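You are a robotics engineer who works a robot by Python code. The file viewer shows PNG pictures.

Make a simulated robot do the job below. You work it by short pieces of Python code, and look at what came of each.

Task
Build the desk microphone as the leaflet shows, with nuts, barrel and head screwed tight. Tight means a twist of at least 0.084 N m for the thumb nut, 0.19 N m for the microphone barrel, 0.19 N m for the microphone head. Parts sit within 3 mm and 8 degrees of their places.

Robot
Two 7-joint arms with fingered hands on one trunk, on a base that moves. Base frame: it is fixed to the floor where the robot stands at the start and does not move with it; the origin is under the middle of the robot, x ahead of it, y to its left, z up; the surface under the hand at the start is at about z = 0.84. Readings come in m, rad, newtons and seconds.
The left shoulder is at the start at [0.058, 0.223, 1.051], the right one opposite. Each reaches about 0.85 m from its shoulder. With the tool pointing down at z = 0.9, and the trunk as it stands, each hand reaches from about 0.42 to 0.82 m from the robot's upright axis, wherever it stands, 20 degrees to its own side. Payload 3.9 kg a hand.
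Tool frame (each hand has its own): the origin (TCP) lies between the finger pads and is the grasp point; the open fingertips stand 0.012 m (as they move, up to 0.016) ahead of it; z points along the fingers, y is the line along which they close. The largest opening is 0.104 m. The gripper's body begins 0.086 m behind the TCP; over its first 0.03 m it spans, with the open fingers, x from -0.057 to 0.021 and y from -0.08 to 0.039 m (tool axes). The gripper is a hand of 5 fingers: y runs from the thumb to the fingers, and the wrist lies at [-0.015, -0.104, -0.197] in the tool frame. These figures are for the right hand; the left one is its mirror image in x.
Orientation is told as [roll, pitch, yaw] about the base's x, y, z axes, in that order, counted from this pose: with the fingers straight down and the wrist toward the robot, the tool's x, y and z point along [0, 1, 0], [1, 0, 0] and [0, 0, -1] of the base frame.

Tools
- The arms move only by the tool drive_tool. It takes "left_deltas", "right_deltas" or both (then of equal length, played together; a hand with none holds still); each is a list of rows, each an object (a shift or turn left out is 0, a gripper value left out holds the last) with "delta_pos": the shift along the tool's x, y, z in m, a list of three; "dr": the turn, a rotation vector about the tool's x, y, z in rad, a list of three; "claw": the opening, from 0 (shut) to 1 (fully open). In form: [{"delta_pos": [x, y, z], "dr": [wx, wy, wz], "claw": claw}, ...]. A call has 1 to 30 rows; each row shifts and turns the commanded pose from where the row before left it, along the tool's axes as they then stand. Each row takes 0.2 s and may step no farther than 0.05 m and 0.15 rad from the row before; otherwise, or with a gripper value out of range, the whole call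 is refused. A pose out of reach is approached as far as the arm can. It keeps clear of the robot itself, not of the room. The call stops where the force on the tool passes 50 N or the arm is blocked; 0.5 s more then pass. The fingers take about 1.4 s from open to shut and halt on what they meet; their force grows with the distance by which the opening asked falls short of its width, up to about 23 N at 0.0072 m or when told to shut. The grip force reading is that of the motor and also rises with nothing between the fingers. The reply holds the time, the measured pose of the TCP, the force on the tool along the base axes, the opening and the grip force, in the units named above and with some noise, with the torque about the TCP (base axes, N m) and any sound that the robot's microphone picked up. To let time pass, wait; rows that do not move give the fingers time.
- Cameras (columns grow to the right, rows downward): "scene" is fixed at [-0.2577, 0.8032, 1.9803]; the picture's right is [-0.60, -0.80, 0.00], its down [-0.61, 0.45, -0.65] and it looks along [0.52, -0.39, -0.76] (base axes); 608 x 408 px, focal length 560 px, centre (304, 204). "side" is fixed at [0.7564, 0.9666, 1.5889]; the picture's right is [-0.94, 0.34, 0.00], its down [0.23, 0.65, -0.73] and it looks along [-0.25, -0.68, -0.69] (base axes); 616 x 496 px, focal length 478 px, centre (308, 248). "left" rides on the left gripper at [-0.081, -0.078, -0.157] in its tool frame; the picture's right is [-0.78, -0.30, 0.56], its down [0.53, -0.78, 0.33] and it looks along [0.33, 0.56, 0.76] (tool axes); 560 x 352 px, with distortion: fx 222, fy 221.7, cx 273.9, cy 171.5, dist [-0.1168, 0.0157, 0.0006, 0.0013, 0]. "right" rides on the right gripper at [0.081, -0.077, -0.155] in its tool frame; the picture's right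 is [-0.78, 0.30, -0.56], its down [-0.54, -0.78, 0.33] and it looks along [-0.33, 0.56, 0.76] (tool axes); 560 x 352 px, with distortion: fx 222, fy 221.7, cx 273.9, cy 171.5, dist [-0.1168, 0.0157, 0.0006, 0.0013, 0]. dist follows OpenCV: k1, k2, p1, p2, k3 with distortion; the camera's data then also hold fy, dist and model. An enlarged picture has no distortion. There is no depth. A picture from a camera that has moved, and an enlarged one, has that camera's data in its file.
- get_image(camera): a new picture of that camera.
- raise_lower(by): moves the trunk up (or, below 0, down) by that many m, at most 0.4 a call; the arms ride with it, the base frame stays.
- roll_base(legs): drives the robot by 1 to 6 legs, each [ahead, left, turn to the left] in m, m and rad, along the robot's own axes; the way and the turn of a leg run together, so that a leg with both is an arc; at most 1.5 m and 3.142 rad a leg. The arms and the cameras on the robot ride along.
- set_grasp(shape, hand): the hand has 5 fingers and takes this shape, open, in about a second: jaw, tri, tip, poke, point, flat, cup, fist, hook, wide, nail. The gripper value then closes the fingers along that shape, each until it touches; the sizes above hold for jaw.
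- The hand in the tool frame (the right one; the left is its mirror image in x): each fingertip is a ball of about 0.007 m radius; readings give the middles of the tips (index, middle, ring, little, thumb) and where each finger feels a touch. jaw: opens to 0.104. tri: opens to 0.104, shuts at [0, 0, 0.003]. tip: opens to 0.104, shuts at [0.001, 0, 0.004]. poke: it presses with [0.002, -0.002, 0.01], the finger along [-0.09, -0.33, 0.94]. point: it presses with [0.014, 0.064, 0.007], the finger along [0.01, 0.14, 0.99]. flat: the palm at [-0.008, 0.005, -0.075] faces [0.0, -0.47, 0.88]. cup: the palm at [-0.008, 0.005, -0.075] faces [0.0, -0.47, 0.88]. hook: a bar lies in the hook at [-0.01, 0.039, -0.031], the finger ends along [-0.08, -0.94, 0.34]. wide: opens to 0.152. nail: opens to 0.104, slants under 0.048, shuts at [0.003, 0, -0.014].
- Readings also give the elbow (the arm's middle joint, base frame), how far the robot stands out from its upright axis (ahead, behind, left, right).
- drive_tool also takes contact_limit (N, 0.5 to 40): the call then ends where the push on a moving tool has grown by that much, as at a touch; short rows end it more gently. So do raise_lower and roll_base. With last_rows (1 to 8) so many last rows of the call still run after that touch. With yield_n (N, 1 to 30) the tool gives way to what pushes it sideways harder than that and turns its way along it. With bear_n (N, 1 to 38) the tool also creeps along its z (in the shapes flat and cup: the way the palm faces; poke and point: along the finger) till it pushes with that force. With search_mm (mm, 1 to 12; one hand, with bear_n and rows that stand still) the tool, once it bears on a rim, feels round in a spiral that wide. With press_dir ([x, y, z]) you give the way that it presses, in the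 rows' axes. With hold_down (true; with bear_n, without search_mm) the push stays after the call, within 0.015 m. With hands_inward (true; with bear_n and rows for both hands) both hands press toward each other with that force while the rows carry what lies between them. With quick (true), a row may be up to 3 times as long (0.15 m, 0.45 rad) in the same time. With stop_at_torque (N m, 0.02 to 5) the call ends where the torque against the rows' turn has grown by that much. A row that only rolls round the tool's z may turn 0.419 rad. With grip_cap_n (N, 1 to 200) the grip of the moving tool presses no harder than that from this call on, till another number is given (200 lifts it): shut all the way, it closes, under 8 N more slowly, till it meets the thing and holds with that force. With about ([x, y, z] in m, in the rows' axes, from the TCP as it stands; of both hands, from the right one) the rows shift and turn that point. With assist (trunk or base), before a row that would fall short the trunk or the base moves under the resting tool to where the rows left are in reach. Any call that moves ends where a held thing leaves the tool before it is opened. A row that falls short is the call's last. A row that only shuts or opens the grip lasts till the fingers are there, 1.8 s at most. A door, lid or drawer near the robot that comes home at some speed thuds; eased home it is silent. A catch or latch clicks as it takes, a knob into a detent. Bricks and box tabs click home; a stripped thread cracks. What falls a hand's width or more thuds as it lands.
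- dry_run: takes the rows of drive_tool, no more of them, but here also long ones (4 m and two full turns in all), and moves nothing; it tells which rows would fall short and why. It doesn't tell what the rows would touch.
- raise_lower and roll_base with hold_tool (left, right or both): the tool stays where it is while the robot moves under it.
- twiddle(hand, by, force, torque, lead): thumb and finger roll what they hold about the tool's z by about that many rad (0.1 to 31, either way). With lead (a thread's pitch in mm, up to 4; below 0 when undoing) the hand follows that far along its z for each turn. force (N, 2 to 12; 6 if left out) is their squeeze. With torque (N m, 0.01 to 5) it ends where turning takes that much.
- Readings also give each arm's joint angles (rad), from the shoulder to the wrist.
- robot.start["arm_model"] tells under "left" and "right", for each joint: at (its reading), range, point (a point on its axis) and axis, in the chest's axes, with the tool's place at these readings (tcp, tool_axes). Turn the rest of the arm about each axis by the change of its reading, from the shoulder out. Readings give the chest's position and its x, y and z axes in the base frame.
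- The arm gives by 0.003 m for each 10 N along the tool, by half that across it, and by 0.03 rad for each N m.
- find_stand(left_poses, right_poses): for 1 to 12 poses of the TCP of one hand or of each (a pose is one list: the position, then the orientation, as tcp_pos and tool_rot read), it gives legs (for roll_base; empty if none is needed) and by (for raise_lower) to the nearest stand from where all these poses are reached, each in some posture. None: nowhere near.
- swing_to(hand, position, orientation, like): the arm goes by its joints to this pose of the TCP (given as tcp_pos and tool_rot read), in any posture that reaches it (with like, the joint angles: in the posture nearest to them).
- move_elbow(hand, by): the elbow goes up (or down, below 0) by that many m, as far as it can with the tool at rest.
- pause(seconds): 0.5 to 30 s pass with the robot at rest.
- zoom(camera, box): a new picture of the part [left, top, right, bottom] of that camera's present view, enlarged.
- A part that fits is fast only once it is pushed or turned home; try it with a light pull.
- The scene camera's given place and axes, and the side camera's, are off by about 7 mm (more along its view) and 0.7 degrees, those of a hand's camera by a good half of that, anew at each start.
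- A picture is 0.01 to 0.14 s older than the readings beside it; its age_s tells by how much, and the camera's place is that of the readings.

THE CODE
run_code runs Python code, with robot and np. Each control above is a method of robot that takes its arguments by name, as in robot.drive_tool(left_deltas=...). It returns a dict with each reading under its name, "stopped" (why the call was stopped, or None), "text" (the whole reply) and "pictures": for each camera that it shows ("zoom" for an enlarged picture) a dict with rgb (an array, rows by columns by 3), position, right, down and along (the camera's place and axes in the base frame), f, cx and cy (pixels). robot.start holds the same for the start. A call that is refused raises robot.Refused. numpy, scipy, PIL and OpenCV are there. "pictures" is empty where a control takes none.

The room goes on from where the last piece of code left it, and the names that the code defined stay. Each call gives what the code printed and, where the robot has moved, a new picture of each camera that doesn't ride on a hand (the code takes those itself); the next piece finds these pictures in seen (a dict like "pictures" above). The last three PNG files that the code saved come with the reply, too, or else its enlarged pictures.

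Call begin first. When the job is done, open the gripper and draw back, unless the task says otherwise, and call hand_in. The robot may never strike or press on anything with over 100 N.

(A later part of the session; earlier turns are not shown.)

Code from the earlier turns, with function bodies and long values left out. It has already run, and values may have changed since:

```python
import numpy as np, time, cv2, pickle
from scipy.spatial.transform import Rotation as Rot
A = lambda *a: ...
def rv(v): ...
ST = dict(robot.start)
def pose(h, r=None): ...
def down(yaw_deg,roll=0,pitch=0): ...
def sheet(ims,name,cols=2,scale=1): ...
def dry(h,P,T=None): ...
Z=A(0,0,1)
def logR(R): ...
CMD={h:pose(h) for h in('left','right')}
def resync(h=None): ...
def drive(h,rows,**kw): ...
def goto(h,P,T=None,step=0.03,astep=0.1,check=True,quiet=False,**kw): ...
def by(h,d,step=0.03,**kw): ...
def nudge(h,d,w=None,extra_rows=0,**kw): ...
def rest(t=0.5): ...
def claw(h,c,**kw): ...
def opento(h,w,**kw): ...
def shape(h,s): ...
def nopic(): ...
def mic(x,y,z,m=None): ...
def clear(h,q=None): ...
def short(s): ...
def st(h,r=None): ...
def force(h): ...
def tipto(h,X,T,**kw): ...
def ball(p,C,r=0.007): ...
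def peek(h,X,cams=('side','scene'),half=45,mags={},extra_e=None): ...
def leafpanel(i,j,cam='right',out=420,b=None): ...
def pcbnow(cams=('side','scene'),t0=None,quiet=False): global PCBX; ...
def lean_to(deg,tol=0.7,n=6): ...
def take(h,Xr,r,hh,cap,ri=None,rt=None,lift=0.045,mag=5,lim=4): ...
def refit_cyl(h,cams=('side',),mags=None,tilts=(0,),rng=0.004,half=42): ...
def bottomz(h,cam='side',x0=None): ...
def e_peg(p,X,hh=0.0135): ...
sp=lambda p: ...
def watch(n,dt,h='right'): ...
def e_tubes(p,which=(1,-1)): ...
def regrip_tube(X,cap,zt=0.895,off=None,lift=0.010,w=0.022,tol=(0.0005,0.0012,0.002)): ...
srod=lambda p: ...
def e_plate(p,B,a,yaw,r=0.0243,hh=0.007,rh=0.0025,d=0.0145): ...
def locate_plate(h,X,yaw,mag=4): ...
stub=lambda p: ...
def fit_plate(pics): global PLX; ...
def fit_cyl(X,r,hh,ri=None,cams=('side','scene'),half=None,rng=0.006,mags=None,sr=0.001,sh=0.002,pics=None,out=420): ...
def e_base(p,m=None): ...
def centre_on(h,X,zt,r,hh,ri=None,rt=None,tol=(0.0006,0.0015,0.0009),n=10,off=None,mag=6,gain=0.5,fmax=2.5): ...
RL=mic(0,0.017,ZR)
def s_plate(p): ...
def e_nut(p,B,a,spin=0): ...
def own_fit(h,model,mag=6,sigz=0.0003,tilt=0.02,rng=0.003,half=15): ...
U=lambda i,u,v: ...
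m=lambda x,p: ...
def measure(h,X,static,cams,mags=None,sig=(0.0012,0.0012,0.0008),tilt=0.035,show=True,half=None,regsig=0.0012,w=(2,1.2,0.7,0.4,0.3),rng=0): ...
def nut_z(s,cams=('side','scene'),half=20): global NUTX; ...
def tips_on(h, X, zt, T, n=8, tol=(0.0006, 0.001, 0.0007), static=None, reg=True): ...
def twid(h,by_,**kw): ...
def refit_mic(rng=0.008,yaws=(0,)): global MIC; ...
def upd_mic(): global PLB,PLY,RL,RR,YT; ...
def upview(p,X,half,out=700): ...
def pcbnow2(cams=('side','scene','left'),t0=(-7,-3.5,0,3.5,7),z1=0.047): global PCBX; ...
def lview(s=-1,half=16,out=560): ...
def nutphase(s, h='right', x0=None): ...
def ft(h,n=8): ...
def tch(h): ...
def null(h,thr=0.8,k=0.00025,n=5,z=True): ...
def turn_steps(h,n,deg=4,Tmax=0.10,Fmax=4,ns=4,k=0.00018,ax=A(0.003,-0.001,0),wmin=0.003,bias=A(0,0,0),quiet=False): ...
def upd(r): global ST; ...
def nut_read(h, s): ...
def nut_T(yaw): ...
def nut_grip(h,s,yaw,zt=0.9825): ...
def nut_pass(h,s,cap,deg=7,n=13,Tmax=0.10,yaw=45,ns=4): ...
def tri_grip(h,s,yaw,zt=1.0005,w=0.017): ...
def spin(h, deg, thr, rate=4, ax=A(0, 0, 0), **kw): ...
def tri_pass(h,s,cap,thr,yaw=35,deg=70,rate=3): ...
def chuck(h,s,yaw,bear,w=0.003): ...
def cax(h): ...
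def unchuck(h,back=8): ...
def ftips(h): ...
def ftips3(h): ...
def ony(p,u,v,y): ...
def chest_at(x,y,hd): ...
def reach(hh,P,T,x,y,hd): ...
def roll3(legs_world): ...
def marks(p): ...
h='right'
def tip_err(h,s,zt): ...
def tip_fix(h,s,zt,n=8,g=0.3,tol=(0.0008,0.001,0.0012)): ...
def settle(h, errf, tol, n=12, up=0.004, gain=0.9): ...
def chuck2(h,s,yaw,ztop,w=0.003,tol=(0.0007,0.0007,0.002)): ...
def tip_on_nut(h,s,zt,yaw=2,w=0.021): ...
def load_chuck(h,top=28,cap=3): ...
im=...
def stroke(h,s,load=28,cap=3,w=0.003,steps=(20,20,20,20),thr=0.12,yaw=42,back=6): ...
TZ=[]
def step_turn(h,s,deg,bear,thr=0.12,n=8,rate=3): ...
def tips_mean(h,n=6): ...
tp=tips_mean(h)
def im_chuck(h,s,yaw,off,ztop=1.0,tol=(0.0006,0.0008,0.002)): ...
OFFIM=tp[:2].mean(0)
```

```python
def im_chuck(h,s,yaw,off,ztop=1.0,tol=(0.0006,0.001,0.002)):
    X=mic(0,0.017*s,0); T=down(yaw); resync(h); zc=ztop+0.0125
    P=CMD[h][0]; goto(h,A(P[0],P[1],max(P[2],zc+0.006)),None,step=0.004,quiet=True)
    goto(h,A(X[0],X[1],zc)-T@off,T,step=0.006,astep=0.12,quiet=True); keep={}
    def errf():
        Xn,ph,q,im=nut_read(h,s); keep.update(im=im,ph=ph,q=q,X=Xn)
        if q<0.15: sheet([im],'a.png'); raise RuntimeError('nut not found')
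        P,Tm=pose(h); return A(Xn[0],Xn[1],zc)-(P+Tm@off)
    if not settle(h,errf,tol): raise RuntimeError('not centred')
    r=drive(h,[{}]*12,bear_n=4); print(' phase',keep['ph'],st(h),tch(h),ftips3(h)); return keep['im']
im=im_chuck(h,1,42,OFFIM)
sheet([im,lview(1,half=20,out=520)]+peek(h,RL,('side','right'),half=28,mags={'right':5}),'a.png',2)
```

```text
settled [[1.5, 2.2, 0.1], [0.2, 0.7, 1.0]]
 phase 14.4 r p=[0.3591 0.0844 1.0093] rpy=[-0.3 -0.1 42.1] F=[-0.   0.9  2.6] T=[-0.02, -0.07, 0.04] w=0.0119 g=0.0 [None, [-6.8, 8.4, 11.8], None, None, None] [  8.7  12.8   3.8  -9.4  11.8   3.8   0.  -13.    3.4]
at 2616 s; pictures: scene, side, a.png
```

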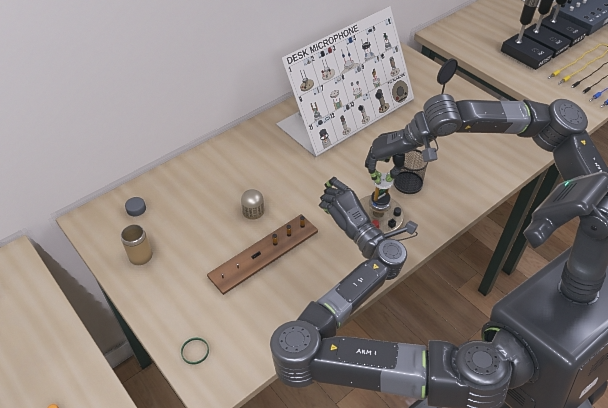

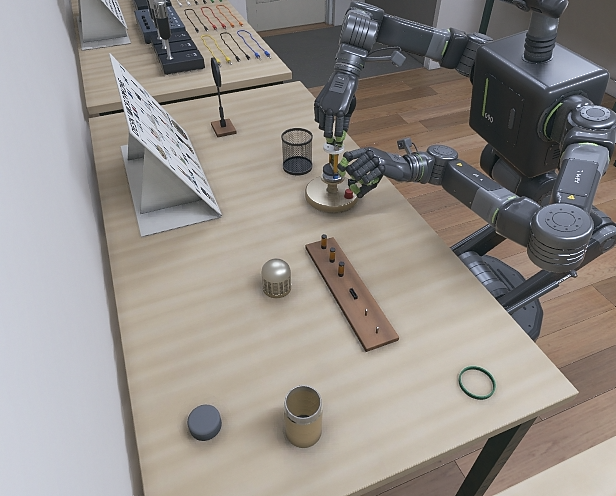

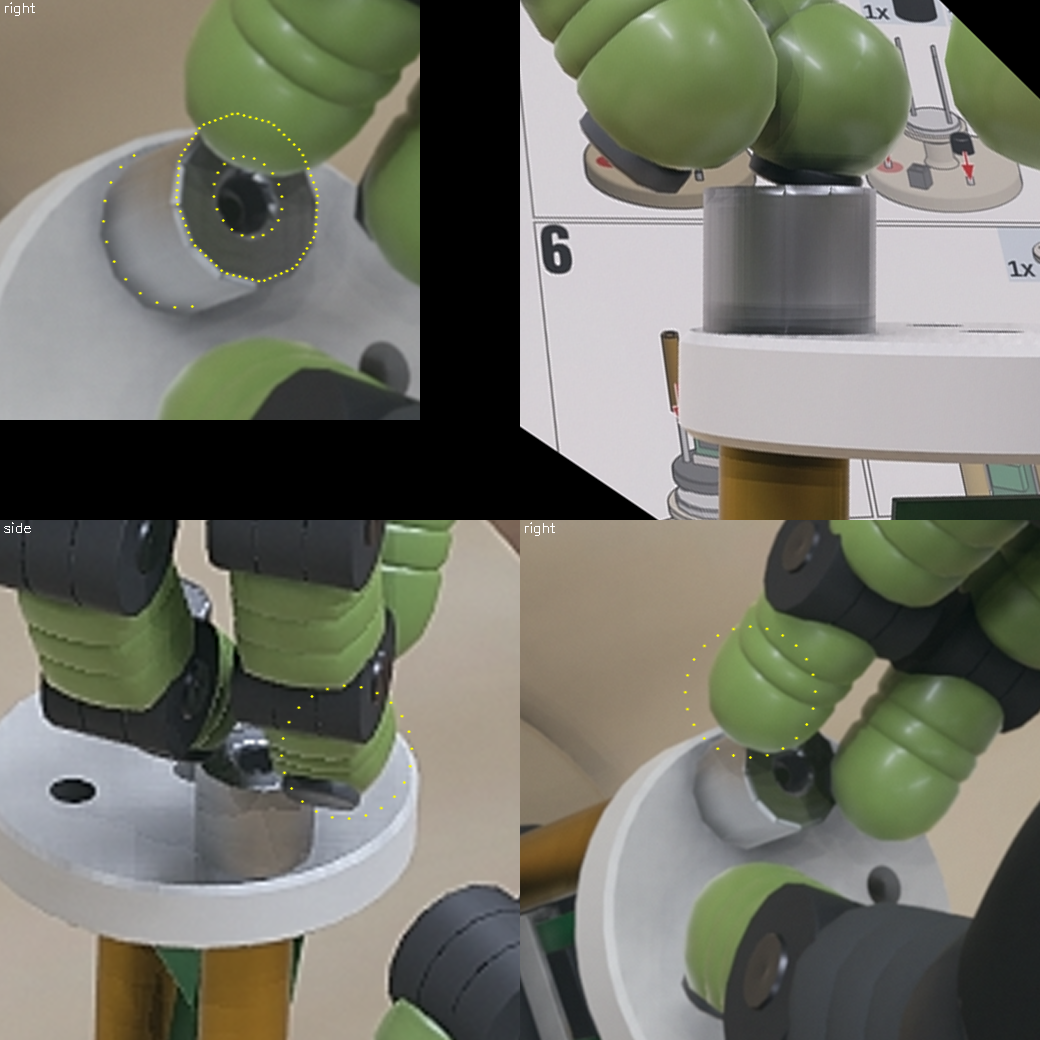

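```python
resync(h); by(h,A(0,0,0.015),0.003,quiet=True)
shape(h,'tip')
ok=tip_on_nut(h,1,1.0008,yaw=30,w=0.019); print(ok,st(h))
assert ok
claw(h,0,grip_cap_n=3); rest(); null(h,thr=0.7); print(st(h),tch(h),ftips(h))
ims=[lview(1,half=20,out=480)]
claw(h,0,grip_cap_n=7); rest(); null(h,thr=0.8,n=3); print(st(h),tch(h),ftips(h))
ims.append(lview(1,half=20,out=480))
sheet(ims+peek(h,RL,('right',),half=24,mags={'right':5}),'a.png',3)
```

```text
settled [[0.5, 1.5, -0.2], [0.1, -1.9, 2.0], [0.6, 0.8, -0.8], [0.9, 0.0, 1.2], [-0.1, 2.0, -0.0], [-0.1, 1.5, 0.2], [-0.8, -2.3, -0.4], [0.2, -3.0, -0.1], [2.2, 2.8, -0.5], [-1.7, 0.5, -0.6], [0.3, 0.5, 0.4]]
True r p=[0.3692 0.0891 1.0012] rpy=[-0.1  0.1 29.9] F=[ 0.6 -0.1 -0.6] T=[0.01, 0.02, -0.01] w=0.0214 g=0.1
r p=[0.3696 0.0889 1.0012] rpy=[-0.1  0.1 29.9] F=[-0.5  0.2  0.3] T=[0.02, 0.02, 0.0] w=0.01 g=3.2 [[-0.6, 5.5, 4.1], None, None, None, [-0.7, -6.9, 2.4]] [  0.6   9.7   3.4  -0.6 -14.4   3.5]
r p=[0.3695 0.0886 1.0011] rpy=[-0.1  0.1 29.9] F=[-0.4 -0.4  0. ] T=[-0.01, -0.02, 0.0] w=0.0099 g=7.5 [[1.2, 4.9, 4.5], None, None, None, [0.0, -7.1, 2.6]] [  1.9  10.3   3.6  -0.1 -13.1   3. ]
at 2642 s; pictures: scene, side, a.png
```

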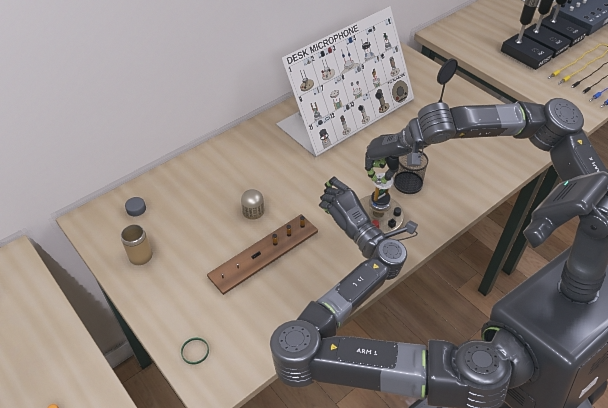

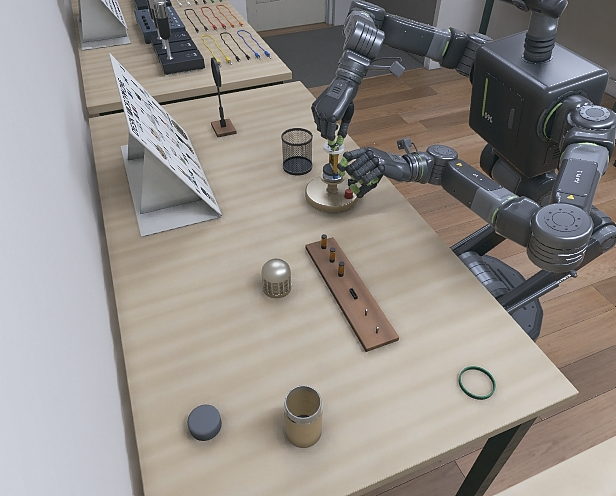

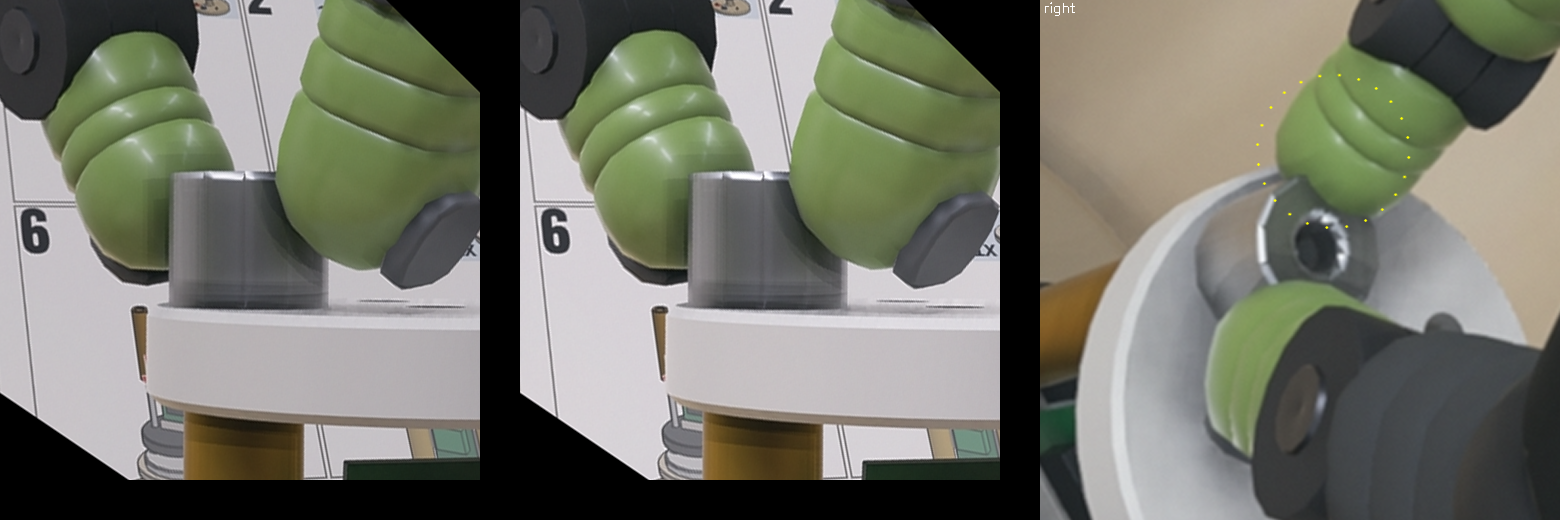

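```python
def pinch_turn(h,s,deg,thr,n=4,rate=4):
    r=spin(h,deg,thr,rate=rate,ax=cax(h))
    F,Tq,sd=ft(h,n); t=[x for x in tch(h) if x is not None]
    c=pose(h)[1]@(np.mean(t,0)/1000 if t else A(0,0,0)); tz=(Tq-np.cross(c,F))[2]; TZ.append(tz); print('   F',F.round(1),'Tz',tz.round(3),tch(h),ftips(h),short(r['stopped']))
    return r,lview(s,half=20,out=420)
nudge(h,A(0,0,-0.0005)); claw(h,0,grip_cap_n=10); print(st(h),tch(h),ftips(h))
ims=[lview(1,half=20,out=420)]
for d in (18,14):
    r,im=pinch_turn(h,1,d,0.11); ims.append(im); f=ftips(h)
    if r['stopped'] or f[0]-f[3]>8 or ST[h+'_grip_width']<0.006: break
    null(h,thr=1.5,n=1)
claw(h,0,grip_cap_n=4); print(st(h),tch(h),ftips(h))
sheet(ims,'a.png',3)
```

```text
r p=[0.3696 0.0893 1.0007] rpy=[ 0.1  0.1 29.9] F=[-1.  -1.8  1.7] T=[-0.03, 0.01, -0.02] w=0.0084 g=10.4 [[1.1, 5.0, 4.4], None, None, None, [0.2, -7.7, 3.5]] [  1.4   8.2   3.6  -0.1 -13.1   3. ]
spin thr 0.11: turned 18.0 r p=[0.3697 0.0906 1.0004] rpy=[ 0.4 -0.2 11.9] F=[-2.  -2.6  2.1] T=[0.01, 0.03, 0.04] w=0.0077 g=10.4 
   F [-2.2 -2.6  2.3] Tz 0.035 [[1.1, 3.7, 4.5], None, None, None, [0.1, -9.3, 2.8]] [  1.4   8.2   3.6  -1.2 -12.9   2.6] None
spin thr 0.11: turned 13.8 r p=[0.3679 0.0858 1.0014] rpy=[ 0.2  0.2 -1.8] F=[ 0.1 -5.5  1.3] T=[0.03, -0.02, 0.06] w=0.0084 g=9.9 
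   F [-0.3 -4.5  0.6] Tz 0.042 [[2.1, 5.6, 3.5], None, None, None, [3.0, -6.7, 2.0]] [  1.4   8.2   3.6  -0.2 -11.7   2.1] None
r p=[0.3681 0.0858 1.0012] rpy=[ 0.2  0.3 -1.8] F=[-0.4 -3.2  0.6] T=[-0.01, -0.04, 0.03] w=0.0111 g=4.6 [[2.2, 5.2, 2.8], None, None, None, [3.4, -6.4, 1.7]] [  1.   10.    3.3  -0.2 -11.7   2.1]
at 2650 s; pictures: scene, side, a.png
```

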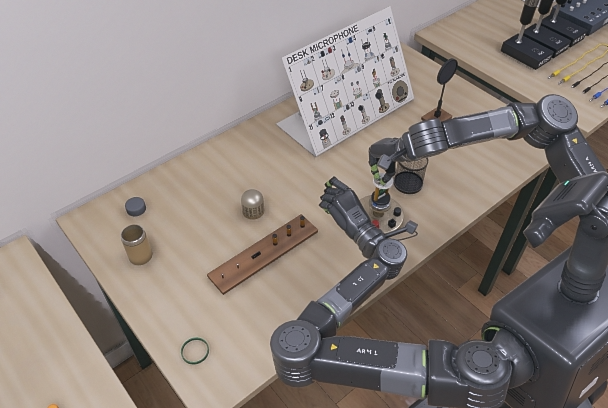

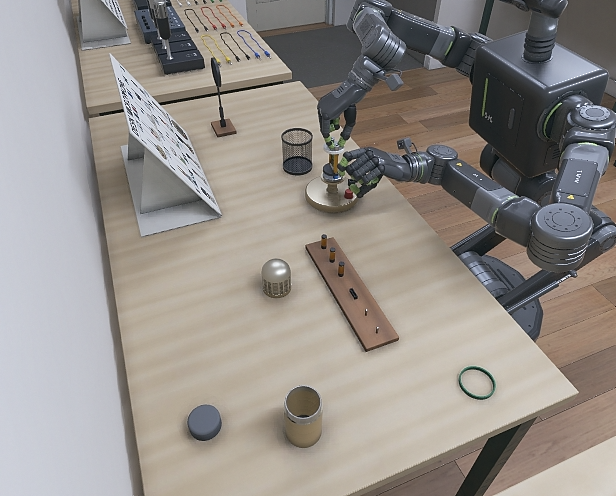

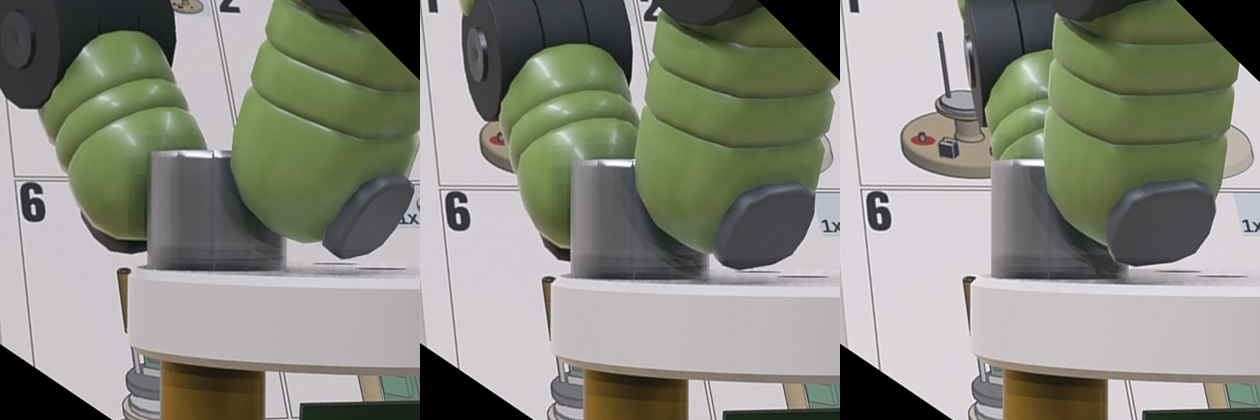

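```python
def balance(h,n=4,thr=1.0,kx=0.00035,ky=0.0002):
    # pinch on a fixed round thing: along tool x the pinch drives it out, so go against the force there
    for i in range(n):
        P,T=pose(h); f=T.T@force(h); d=A(-f[0]*kx,f[1]*ky,f[2]*ky)*(np.abs(f)>thr)
        if not d.any(): break
        nudge(h,T@np.clip(d,-0.0008,0.0008),extra_rows=2)
    return pose(h)[1].T@force(h)
def pinch_stroke(h,s,cap,thr,yaw=35,steps=(18,18,18,18),zt=1.0004,rate=4):
    ok=tip_on_nut(h,s,zt,yaw=yaw,w=0.019)
    if not ok: raise RuntimeError('not centred')
    claw(h,0,grip_cap_n=4); rest(); f=balance(h,thr=0.7); print(' pinched',f.round(1),st(h),tch(h))
    claw(h,0,grip_cap_n=cap); rest(); f=balance(h,n=2); print(' firm',f.round(1),st(h),tch(h),ftips(h))
    ims=[lview(s,half=20,out=420)]; r=None
    if ST[h+'_grip_width']>0.005 and abs(f[0])<3.5:
      for d in steps:
        r,im=pinch_turn(h,s,d,thr,rate=rate); ims.append(im); t=ftips(h)
        if r['stopped'] or t[0]-t[3]>8 or ST[h+'_grip_width']<0.005: break
        f=balance(h,n=2,thr=1.2)
        if abs(f[0])>3.5: print(' side force',f); break
    claw(h,0,grip_cap_n=3); opento(h,0.019); rest(); print(' released',st(h))
    sheet(ims,'a.png',3); return r
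opento(h,0.019); rest(); resync(h)
r=pinch_stroke(h,1,10,0.11)
```

```text
settled [[-1.1, 0.5, 1.3], [-0.4, -1.0, -0.1], [0.8, -1.9, -0.7], [1.7, 3.0, 1.8], [-0.1, -2.1, 1.5], [-0.1, -1.0, -0.5], [-0.4, 1.4, -1.0], [-1.7, 1.4, -0.6], [1.2, 1.2, 0.9], [1.3, 0.6, 0.8], [0.9, -0.9, -0.4], [0.6, -0.7, -0.6]]
 pinched [-0.1  0.2 -0.2] r p=[0.37   0.0912 0.9995] rpy=[-0.1  0.  34.7] F=[0.2 0.1 0.2] T=[0.03, 0.0, -0.03] w=0.0048 g=3.9 [[1.2, 3.6, 3.3], None, None, None, [0.2, -9.5, 4.6]]
 firm [-0.8 -0.2 -0.6] r p=[0.3701 0.0913 0.9992] rpy=[-0.2  0.  34.7] F=[ 0.3 -0.7  0.6] T=[0.0, 0.01, -0.07] w=0.0048 g=9.9 [[1.4, 4.6, 4.3], None, None, None, [-0.3, -9.6, 3.1]] [  1.2   7.8   3.9  -0.8 -13.9   3.4]
 released r p=[0.37   0.0914 0.999 ] rpy=[-0.2  0.1 34.7] F=[0.  0.1 0.1] T=[0.0, 0.0, -0.01] w=0.0192 g=0.2
at 2677 s; pictures: scene, side, a.png
```

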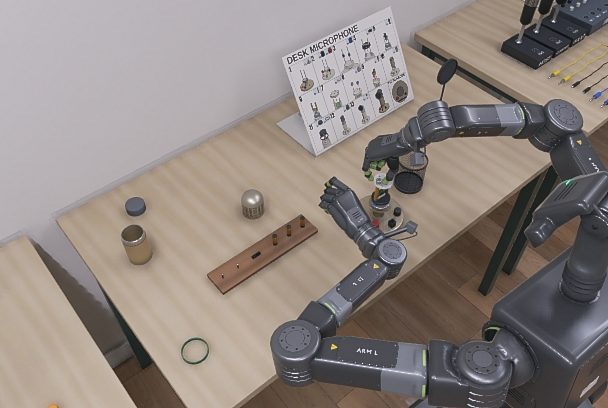

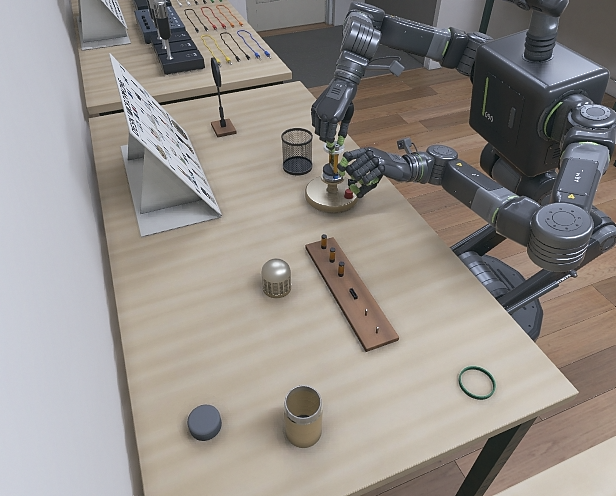

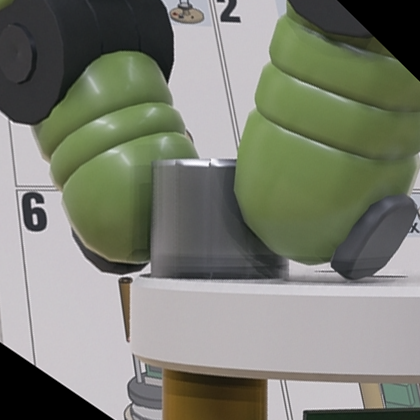

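```python
def gripped(h):
    t=tch(h); return t[0] is not None and t[4] is not None and t[0][1]-t[4][1]>8.5
def pinch_stroke(h,s,cap,thr,yaw=35,steps=(18,18,18,18),zt=1.0006,rate=4,pre=True):
    if pre and not tip_on_nut(h,s,zt,yaw=yaw,w=0.019): raise RuntimeError('not centred')
    claw(h,0,grip_cap_n=4); rest(); f=balance(h,thr=0.7)
    claw(h,0,grip_cap_n=cap); rest(); f=balance(h,n=2); print(' firm',f.round(1),st(h),tch(h),ftips(h))
    ims=[lview(s,half=20,out=420)]; r=None
    if gripped(h) and abs(f[0])<3.5:
      for d in steps:
        r,im=pinch_turn(h,s,d,thr,rate=rate); ims.append(im); t=ftips(h)
        if r['stopped'] or t[0]-t[3]>8 or not gripped(h): break
        f=balance(h,n=2,thr=1.2)
        if abs(f[0])>3.5: print(' side force',f); break
    claw(h,0,grip_cap_n=3); opento(h,0.019); rest(); print(' released',st(h))
    sheet(ims,'a.png',3); return r
def tip_on_nut(h,s,zt,yaw=2,w=0.021):
    T=down(yaw); X=mic(0,0.017*s,0); off=A(0.0004,-0.0003,0.0037); resync(h); opento(h,w)
    if pose(h)[0][2]>1.008: goto(h,A(X[0],X[1],1.012)-T@off,T,step=0.008,astep=0.12,quiet=True)
    elif Rot.from_matrix(T.T@pose(h)[1]).magnitude()>0.1: by(h,A(0,0,0.003),0.003,quiet=True); goto(h,A(X[0],X[1],zt+0.003-0.0037)-T@off,T,astep=0.1,quiet=True)
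    goto(h,A(X[0],X[1],zt+0.001-0.0037)-T@off,T,step=0.002,quiet=True,contact_limit=2)
    def errf():
        if np.linalg.norm(force(h))>3: print(st(h),tch(h)); raise RuntimeError('force')
        return tip_err(h,s,zt)[0]
    return settle(h,errf,(0.0008,0.0012,0.0008),n=20,gain=0.7)
nudge(h,A(0,0,0.0005)); rest()
r=pinch_stroke(h,1,11,0.11,pre=False)
```

```text
firm [-2.4  0.3  0.3] r p=[0.3695 0.0918 1.0013] rpy=[-0.3  0.  34.7] F=[ 1.6 -1.8 -0.3] T=[0.03, -0.03, -0.01] w=0.0055 g=11.1 [[1.0, 4.2, 4.9], None, None, None, [0.4, -7.9, 2.6]] [  0.8   8.2   3.8  -0.5 -13.9   2.8]
spin thr 0.11: turned 17.7 r p=[0.3693 0.0919 1.0014] rpy=[-0.1 -0.2 17. ] F=[ 2.2 -1.3  0.8] T=[0.02, -0.06, 0.03] w=0.0046 g=11.1 
   F [ 1.4 -1.8  0.4] Tz 0.045 [[1.2, 4.7, 3.8], None, None, None, [-0.2, -9.6, 3.0]] [  1.5   7.3   3.8  -1.3 -14.4   3.4] None
 side force [-4.4841  0.2635 -0.96  ]
 released r p=[0.3687 0.093  1.0009] rpy=[-0.1 -0.2 17. ] F=[ 0.1  0.2 -0.1] T=[-0.02, 0.06, 0.0] w=0.0191 g=0.0
at 2690 s; pictures: scene, side, a.png
```

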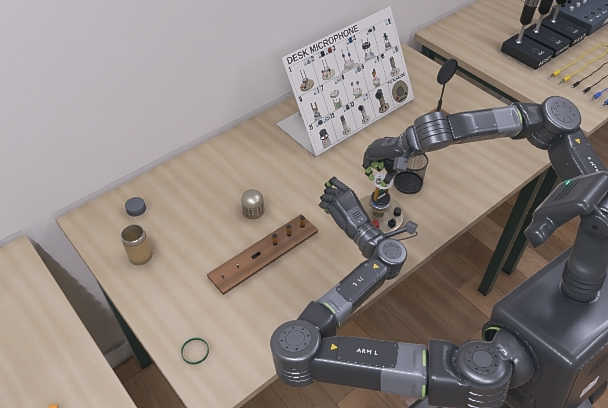

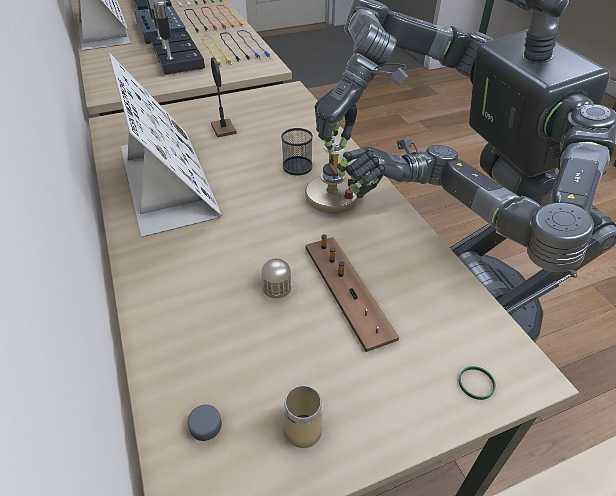

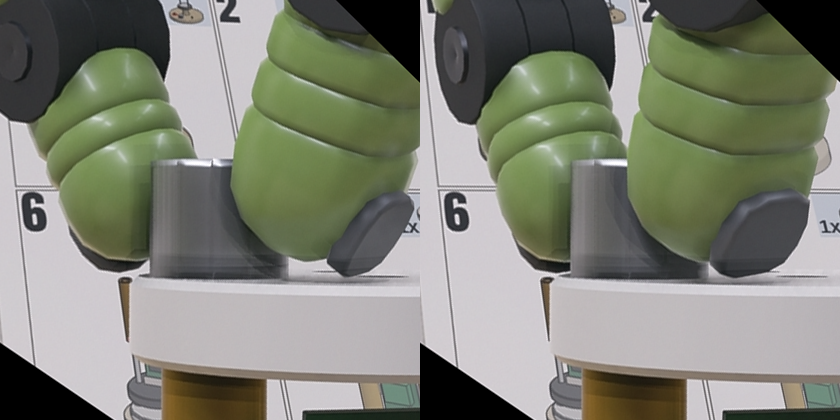

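```python
def axis_pt(h,ax=A(0.0004,-0.001,0.0037)): P,T=pose(h); return P+T@ax
resync(h); opento(h,0.024)
by(h,A(0,0,0.004),0.002,quiet=True)
ax=A(0.0004,-0.001,0.0037)
for rep_ in range(2):
    X=mic(0,0.017,0); T=down(50); goto(h,A(X[0],X[1],1.001)-T@ax,T,astep=0.1,quiet=True); rest(); p0=axis_pt(h); L=[]
    for k in range(9):
        P,T=CMD[h]; w=A(0,0,-np.radians(5)); rows=[]
        for i in range(2):
            c=T@ax; rows.append({'delta_pos':(T.T@(c-rv(w)@c)).tolist(),'dr':(T.T@w).tolist()}); T=rv(w)@T
        drive(h,rows); L.append([round(np.degrees(ST[h+'_tool_rot'][2]))]+((axis_pt(h)-p0)*1000).round(1).tolist())
    print(L); print(np.array(ST[h+'_joint angles']))
```

```text
[[40, -1.8, -0.0, 1.1], [30, -1.3, 0.6, 0.9], [20, -0.4, 1.3, -0.1], [10, -1.1, -0.4, 1.7], [0, -1.4, 1.1, -0.5], [-10, -1.3, -0.3, -0.8], [-20, -1.1, -0.4, -0.5], [-30, 0.5, -0.0, 1.1], [-40, 0.2, 0.6, 0.7]]
[ 2.175  0.04  -1.674  1.319 -1.749  1.815 -1.288]
[[40, 2.3, 2.4, 1.5], [30, 2.4, 2.3, 1.9], [20, 3.9, 0.5, 3.2], [10, 1.6, 1.1, 3.2], [0, 2.1, 2.0, 2.6], [-10, 1.3, 0.9, 2.2], [-20, 1.5, 1.8, 2.2], [-30, 1.1, 1.2, 1.5], [-40, 1.2, 1.0, 1.7]]
[ 2.171  0.04  -1.674  1.318 -1.747  1.812 -1.295]
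at 2713 s; pictures: scene, side
```

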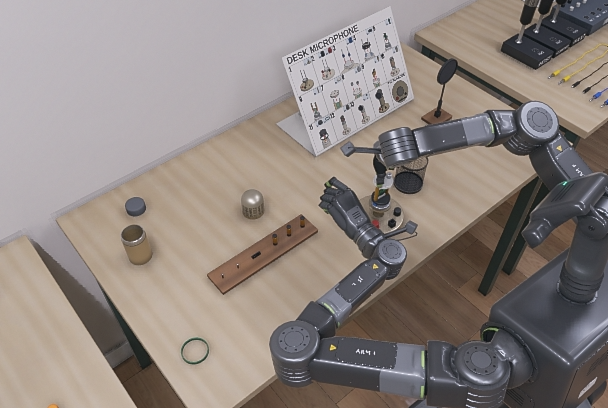

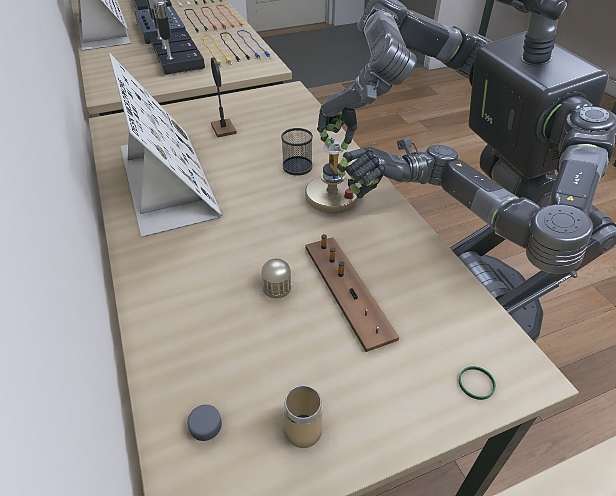

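```python
resync(h); by(h,A(0,0,0.035),0.007,quiet=True)
goto(h,CMD[h][0]+A(0,0,0.01),down(20),quiet=True)
shape(h,'tri'); opento(h,0.04); rest()
tp=tips_mean(h); print(tp*1000); OFFIM=tp[:2].mean(0)
T=down(35,0,-28); X=mic(0,0.017,1.0+0.016)
print(dry(h,X-T@OFFIM,T)['text'].split('\n')[0], dry(h,X-down(-35,0,-28)@OFFIM,down(-35,0,-28))['text'].split('\n')[0])
print('thumb at',X+T@(tp[4]-OFFIM), T.round(2))
goto(h,X+Z*0.02-T@OFFIM,T,step=0.01,quiet=True)
goto(h,X-T@OFFIM,T,step=0.005,quiet=True,contact_limit=3); rest(); print(st(h),clear(h))
sheet([lview(1,half=26,out=520)]+peek(h,RL,('side','right','scene'),half=45,mags={'right':4}),'a.png',2)
```

```text
[[  8.6  27.6   4.4]
 [ -8.9  27.6   3.5]
 [-25.6  -7.5 -55.8]
 [-35.8  -7.9 -60.6]
 [  0.3 -27.3   3.4]]
every row is in reach every row is in reach
thumb at [0.3281 0.0617 0.9907] [[-0.57  0.72  0.38]
 [ 0.82  0.51  0.27]
 [ 0.    0.47 -0.88]]
r p=[0.3485 0.0736 1.0074] rpy=[ -0.2 -28.2  35.3] F=[ 0.   0.1 -0.3] T=[-0.01, 0.0, -0.02] w=0.0397 g=0.2 mic 168mm
at 2727 s; pictures: scene, side, a.png
```

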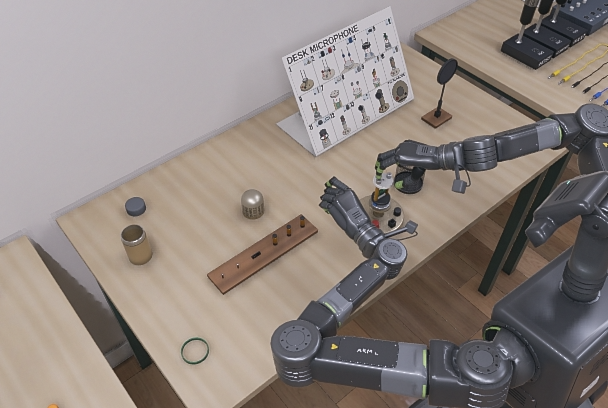

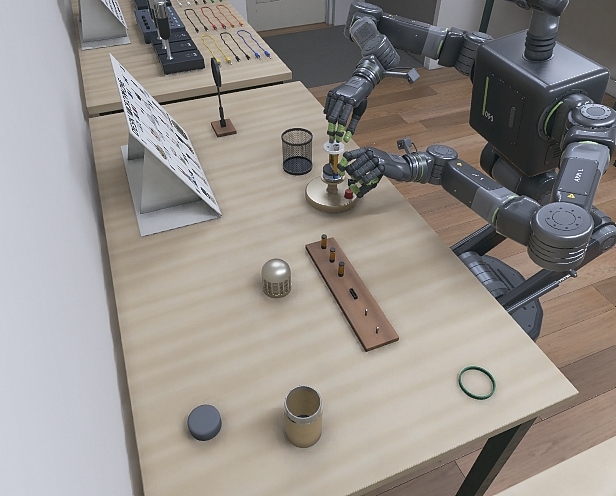

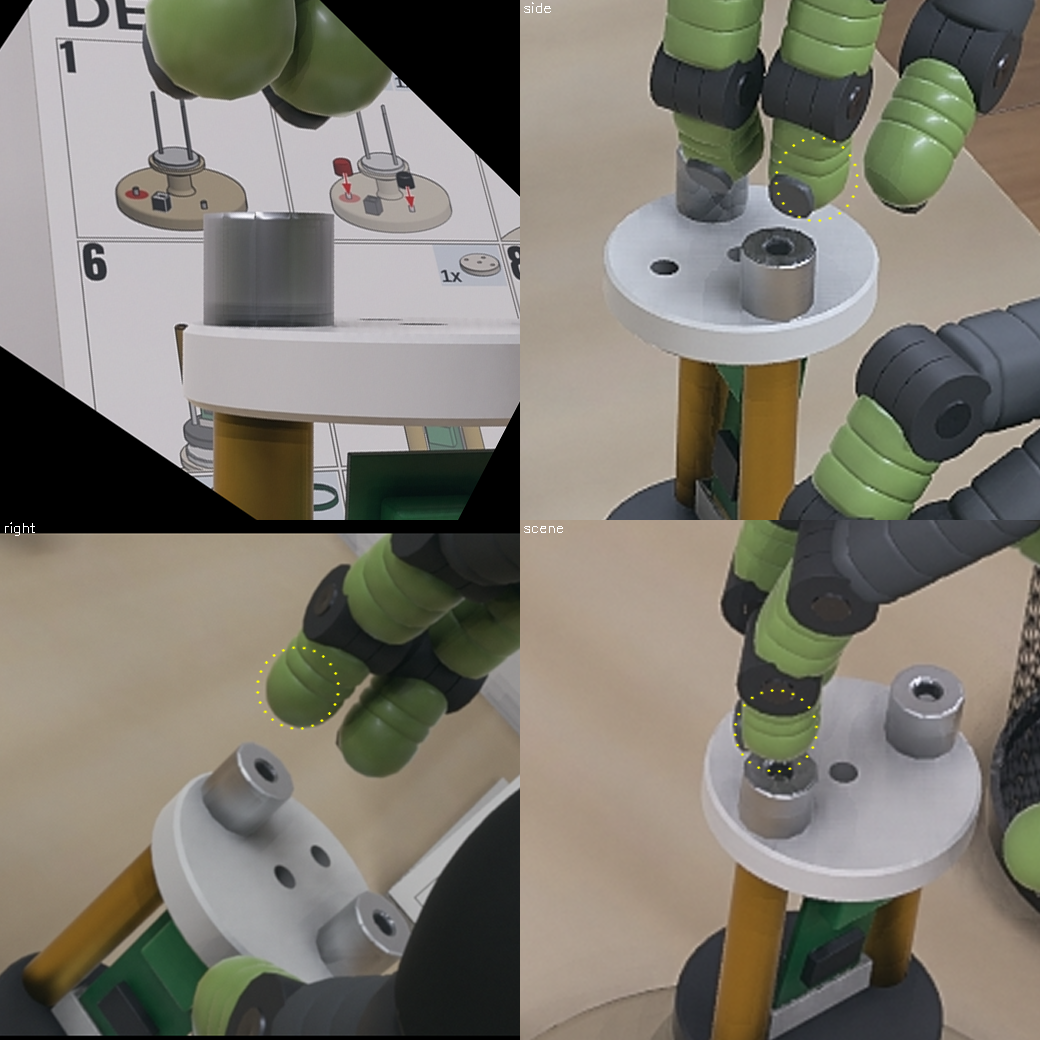

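```python
PIT=-36
def vdir(h): return (pose(h)[1].T@A(0,0,-1.)).tolist()
def im_chuck(h,s,yaw,off,ztop=1.0,tol=(0.0006,0.001,0.002)):
    X=mic(0,0.017*s,0); T=down(yaw,0,PIT); resync(h); zc=ztop+0.0115
    P,T0=CMD[h]; c=P+T0@off
    if c[2]<zc+0.004: by(h,A(0,0,zc+0.005-c[2]),0.004,quiet=True)
    n=int(np.ceil(Rot.from_matrix(T0.T@T).magnitude()/0.1)); P,T0=CMD[h]; c0=P+T0@off; c1=A(X[0],X[1],zc+0.004); w=logR(T@T0.T); rows=[]; Pp,Tp=P,T0
    for i in range(1,max(n,2)+1):
        u=i/max(n,2); Ti=rv(w*u)@T0; Pi=c0+(c1-c0)*u-Ti@off; rows.append({'delta_pos':(Tp.T@(Pi-Pp)).tolist(),'dr':logR(Tp.T@Ti).tolist()}); Pp,Tp=Pi,Ti
    drive(h,rows); goto(h,A(X[0],X[1],zc)-T@off,T,step=0.003,quiet=True); keep={}
    def errf():
        Xn,ph,q,im=nut_read(h,s); keep.update(im=im,ph=ph,q=q,X=Xn)
        if q<0.15: sheet([im],'a.png'); raise RuntimeError('nut not found')
        P,Tm=pose(h); return A(Xn[0],Xn[1],zc)-(P+Tm@off)
    if not settle(h,errf,(0.0006,0.0015,0.002),n=20,gain=0.7): raise RuntimeError('not centred')
    r=drive(h,[{}]*12,bear_n=4,press_dir=vdir(h)); print(' phase',keep['ph'],st(h),tch(h),ftips3(h)); return keep['im']
im=im_chuck(h,1,35,OFFIM)
ims=[im,lview(1,half=20,out=520)]
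t=tch(h)
if t[0] is not None and t[1] is not None:
    r=drive(h,[{}]*8,bear_n=12,press_dir=vdir(h)); print(st(h),tch(h),ftips3(h)); ims.append(lview(1,half=20,out=520))
sheet(ims+peek(h,RL,('side','right'),half=28,mags={'right':5}),'a.png',3)
```

```text
settled [[-0.5, -2.4, -1.9], [-0.9, -1.3, -0.9], [2.3, -0.2, -0.6], [-0.3, 0.9, 0.2]]
 phase 7.0 r p=[0.3437 0.074  0.9935] rpy=[  0.1 -36.3  34.9] F=[-0.5 -0.4  2.2] T=[0.06, -0.08, 0.01] w=0.0405 g=0.0 [None, [-6.0, 26.6, 11.7], None, None, None] [  8.6  27.6   4.4  -9.   27.4   4.3   0.3 -27.3   3.4]
at 2736 s; pictures: scene, side, a.png
```

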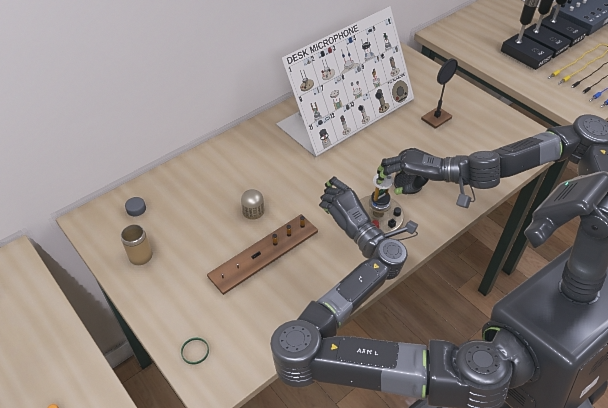

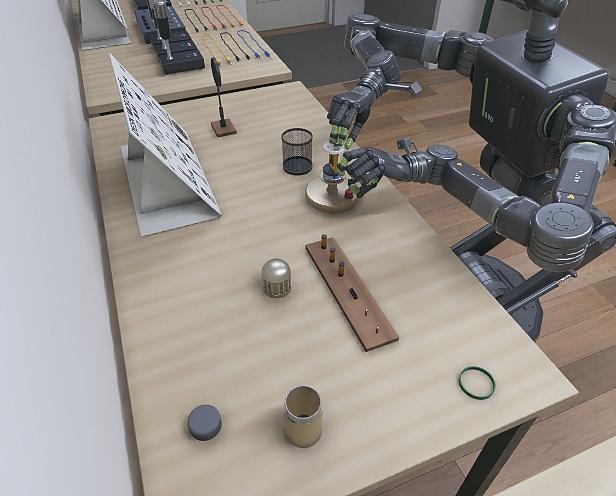

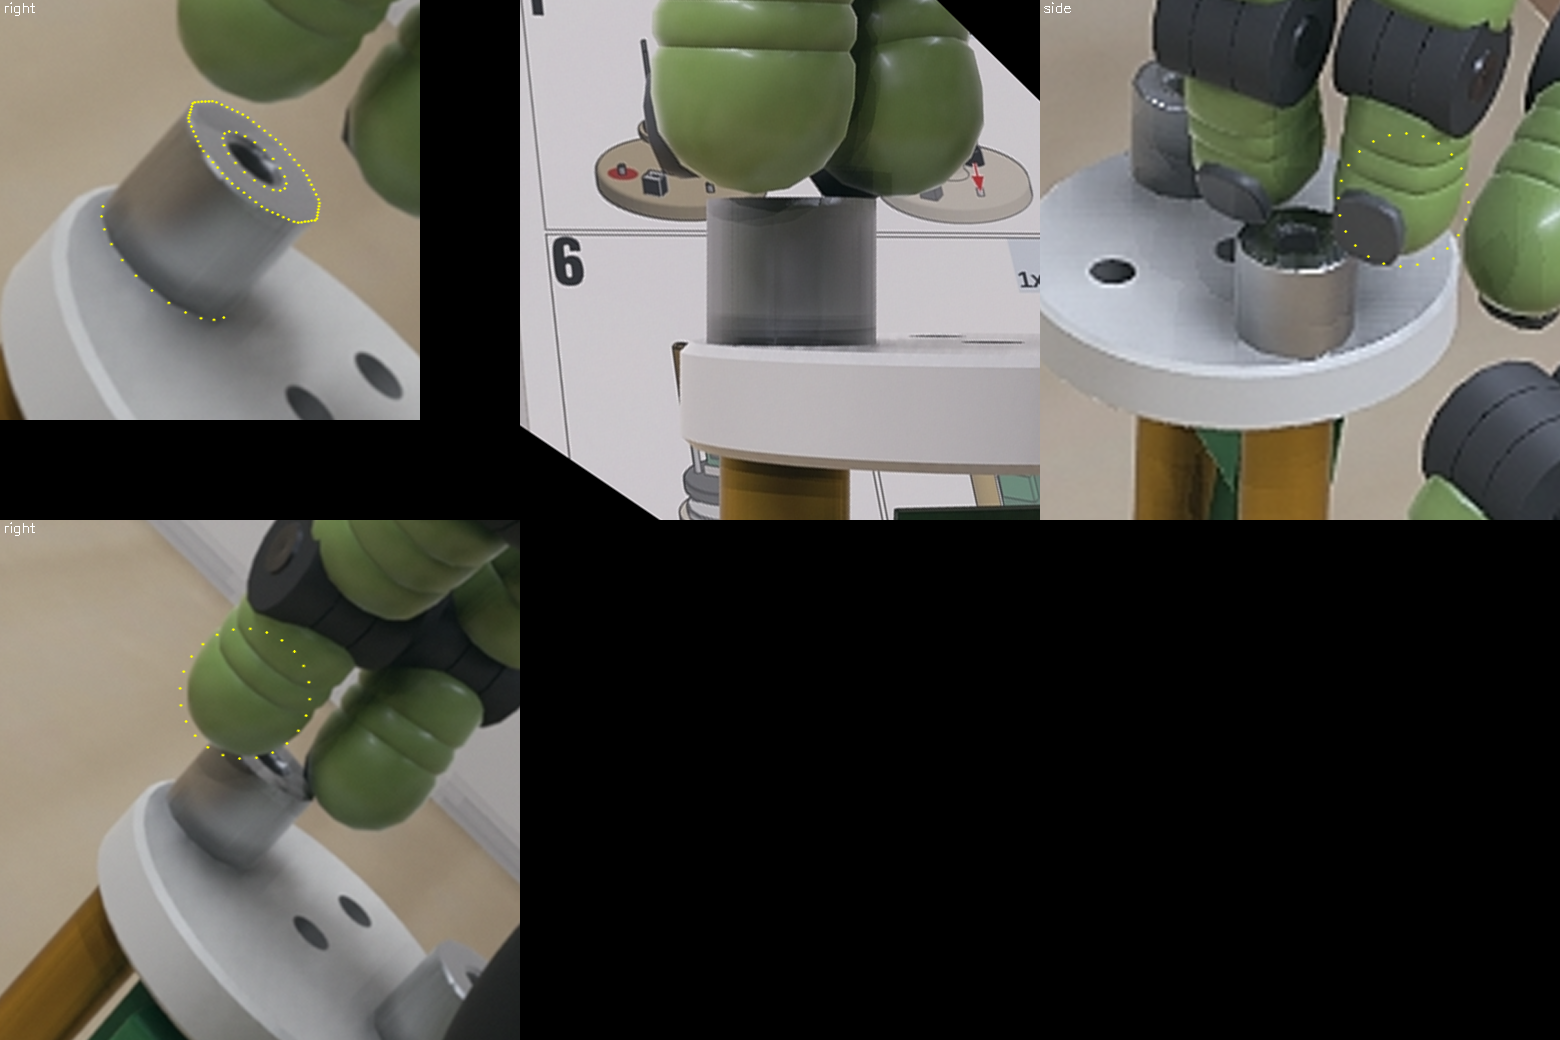

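```python
resync(h); by(h,A(0,0,0.008),0.003,quiet=True); PIT=-48
X=mic(0,0.017,1.012)
for yw in (62,15): print(dry(h,X-down(yw,0,PIT)@OFFIM,down(yw,0,PIT))['text'].split('\n')[0], X+down(yw,0,PIT)@(tp[4]-OFFIM)-mic(0,0,0))
im=im_chuck(h,1,58,OFFIM+A(0,-0.0004,0))
ims=[im,lview(1,half=20,out=520)]
t=tch(h); print(clear(h),ST['right_elbow'])
sheet(ims+peek(h,RL,('side','right','scene'),half=40,mags={'right':4}),'a.png',3)
```

```text
every row is in reach [-0.0173 -0.0156  0.9716]
right hand would fall short: row 2, 3 (row 2: joint 5 at its end (1 is at the shoulder); short by 0.002 m and 0.07 rad; another posture of the arm reaches the last pose; with assist the robot looks for a place from which the rows are in reach) [-0.0354  0.0078  0.9716]
 settled [[-1.1, 1.2, -1.0], [-0.5, -1.3, -1.4]]
 phase 29.9 r p=[0.3582 0.0701 0.985 ] rpy=[ -0.1 -48.4  58. ] F=[ 0.1 -0.1  2.2] T=[0.06, -0.07, 0.01] w=0.0396 g=0.0 [[8.1, 23.5, 8.0], [-4.7, 22.8, 6.6], None, None, None] [  8.9  28.2   4.5  -9.   27.4   3.9   0.2 -28.2   2.7]
cup 92mm [0.0851, -0.3724, 1.0553]
at 2746 s; pictures: scene, side, a.png
```

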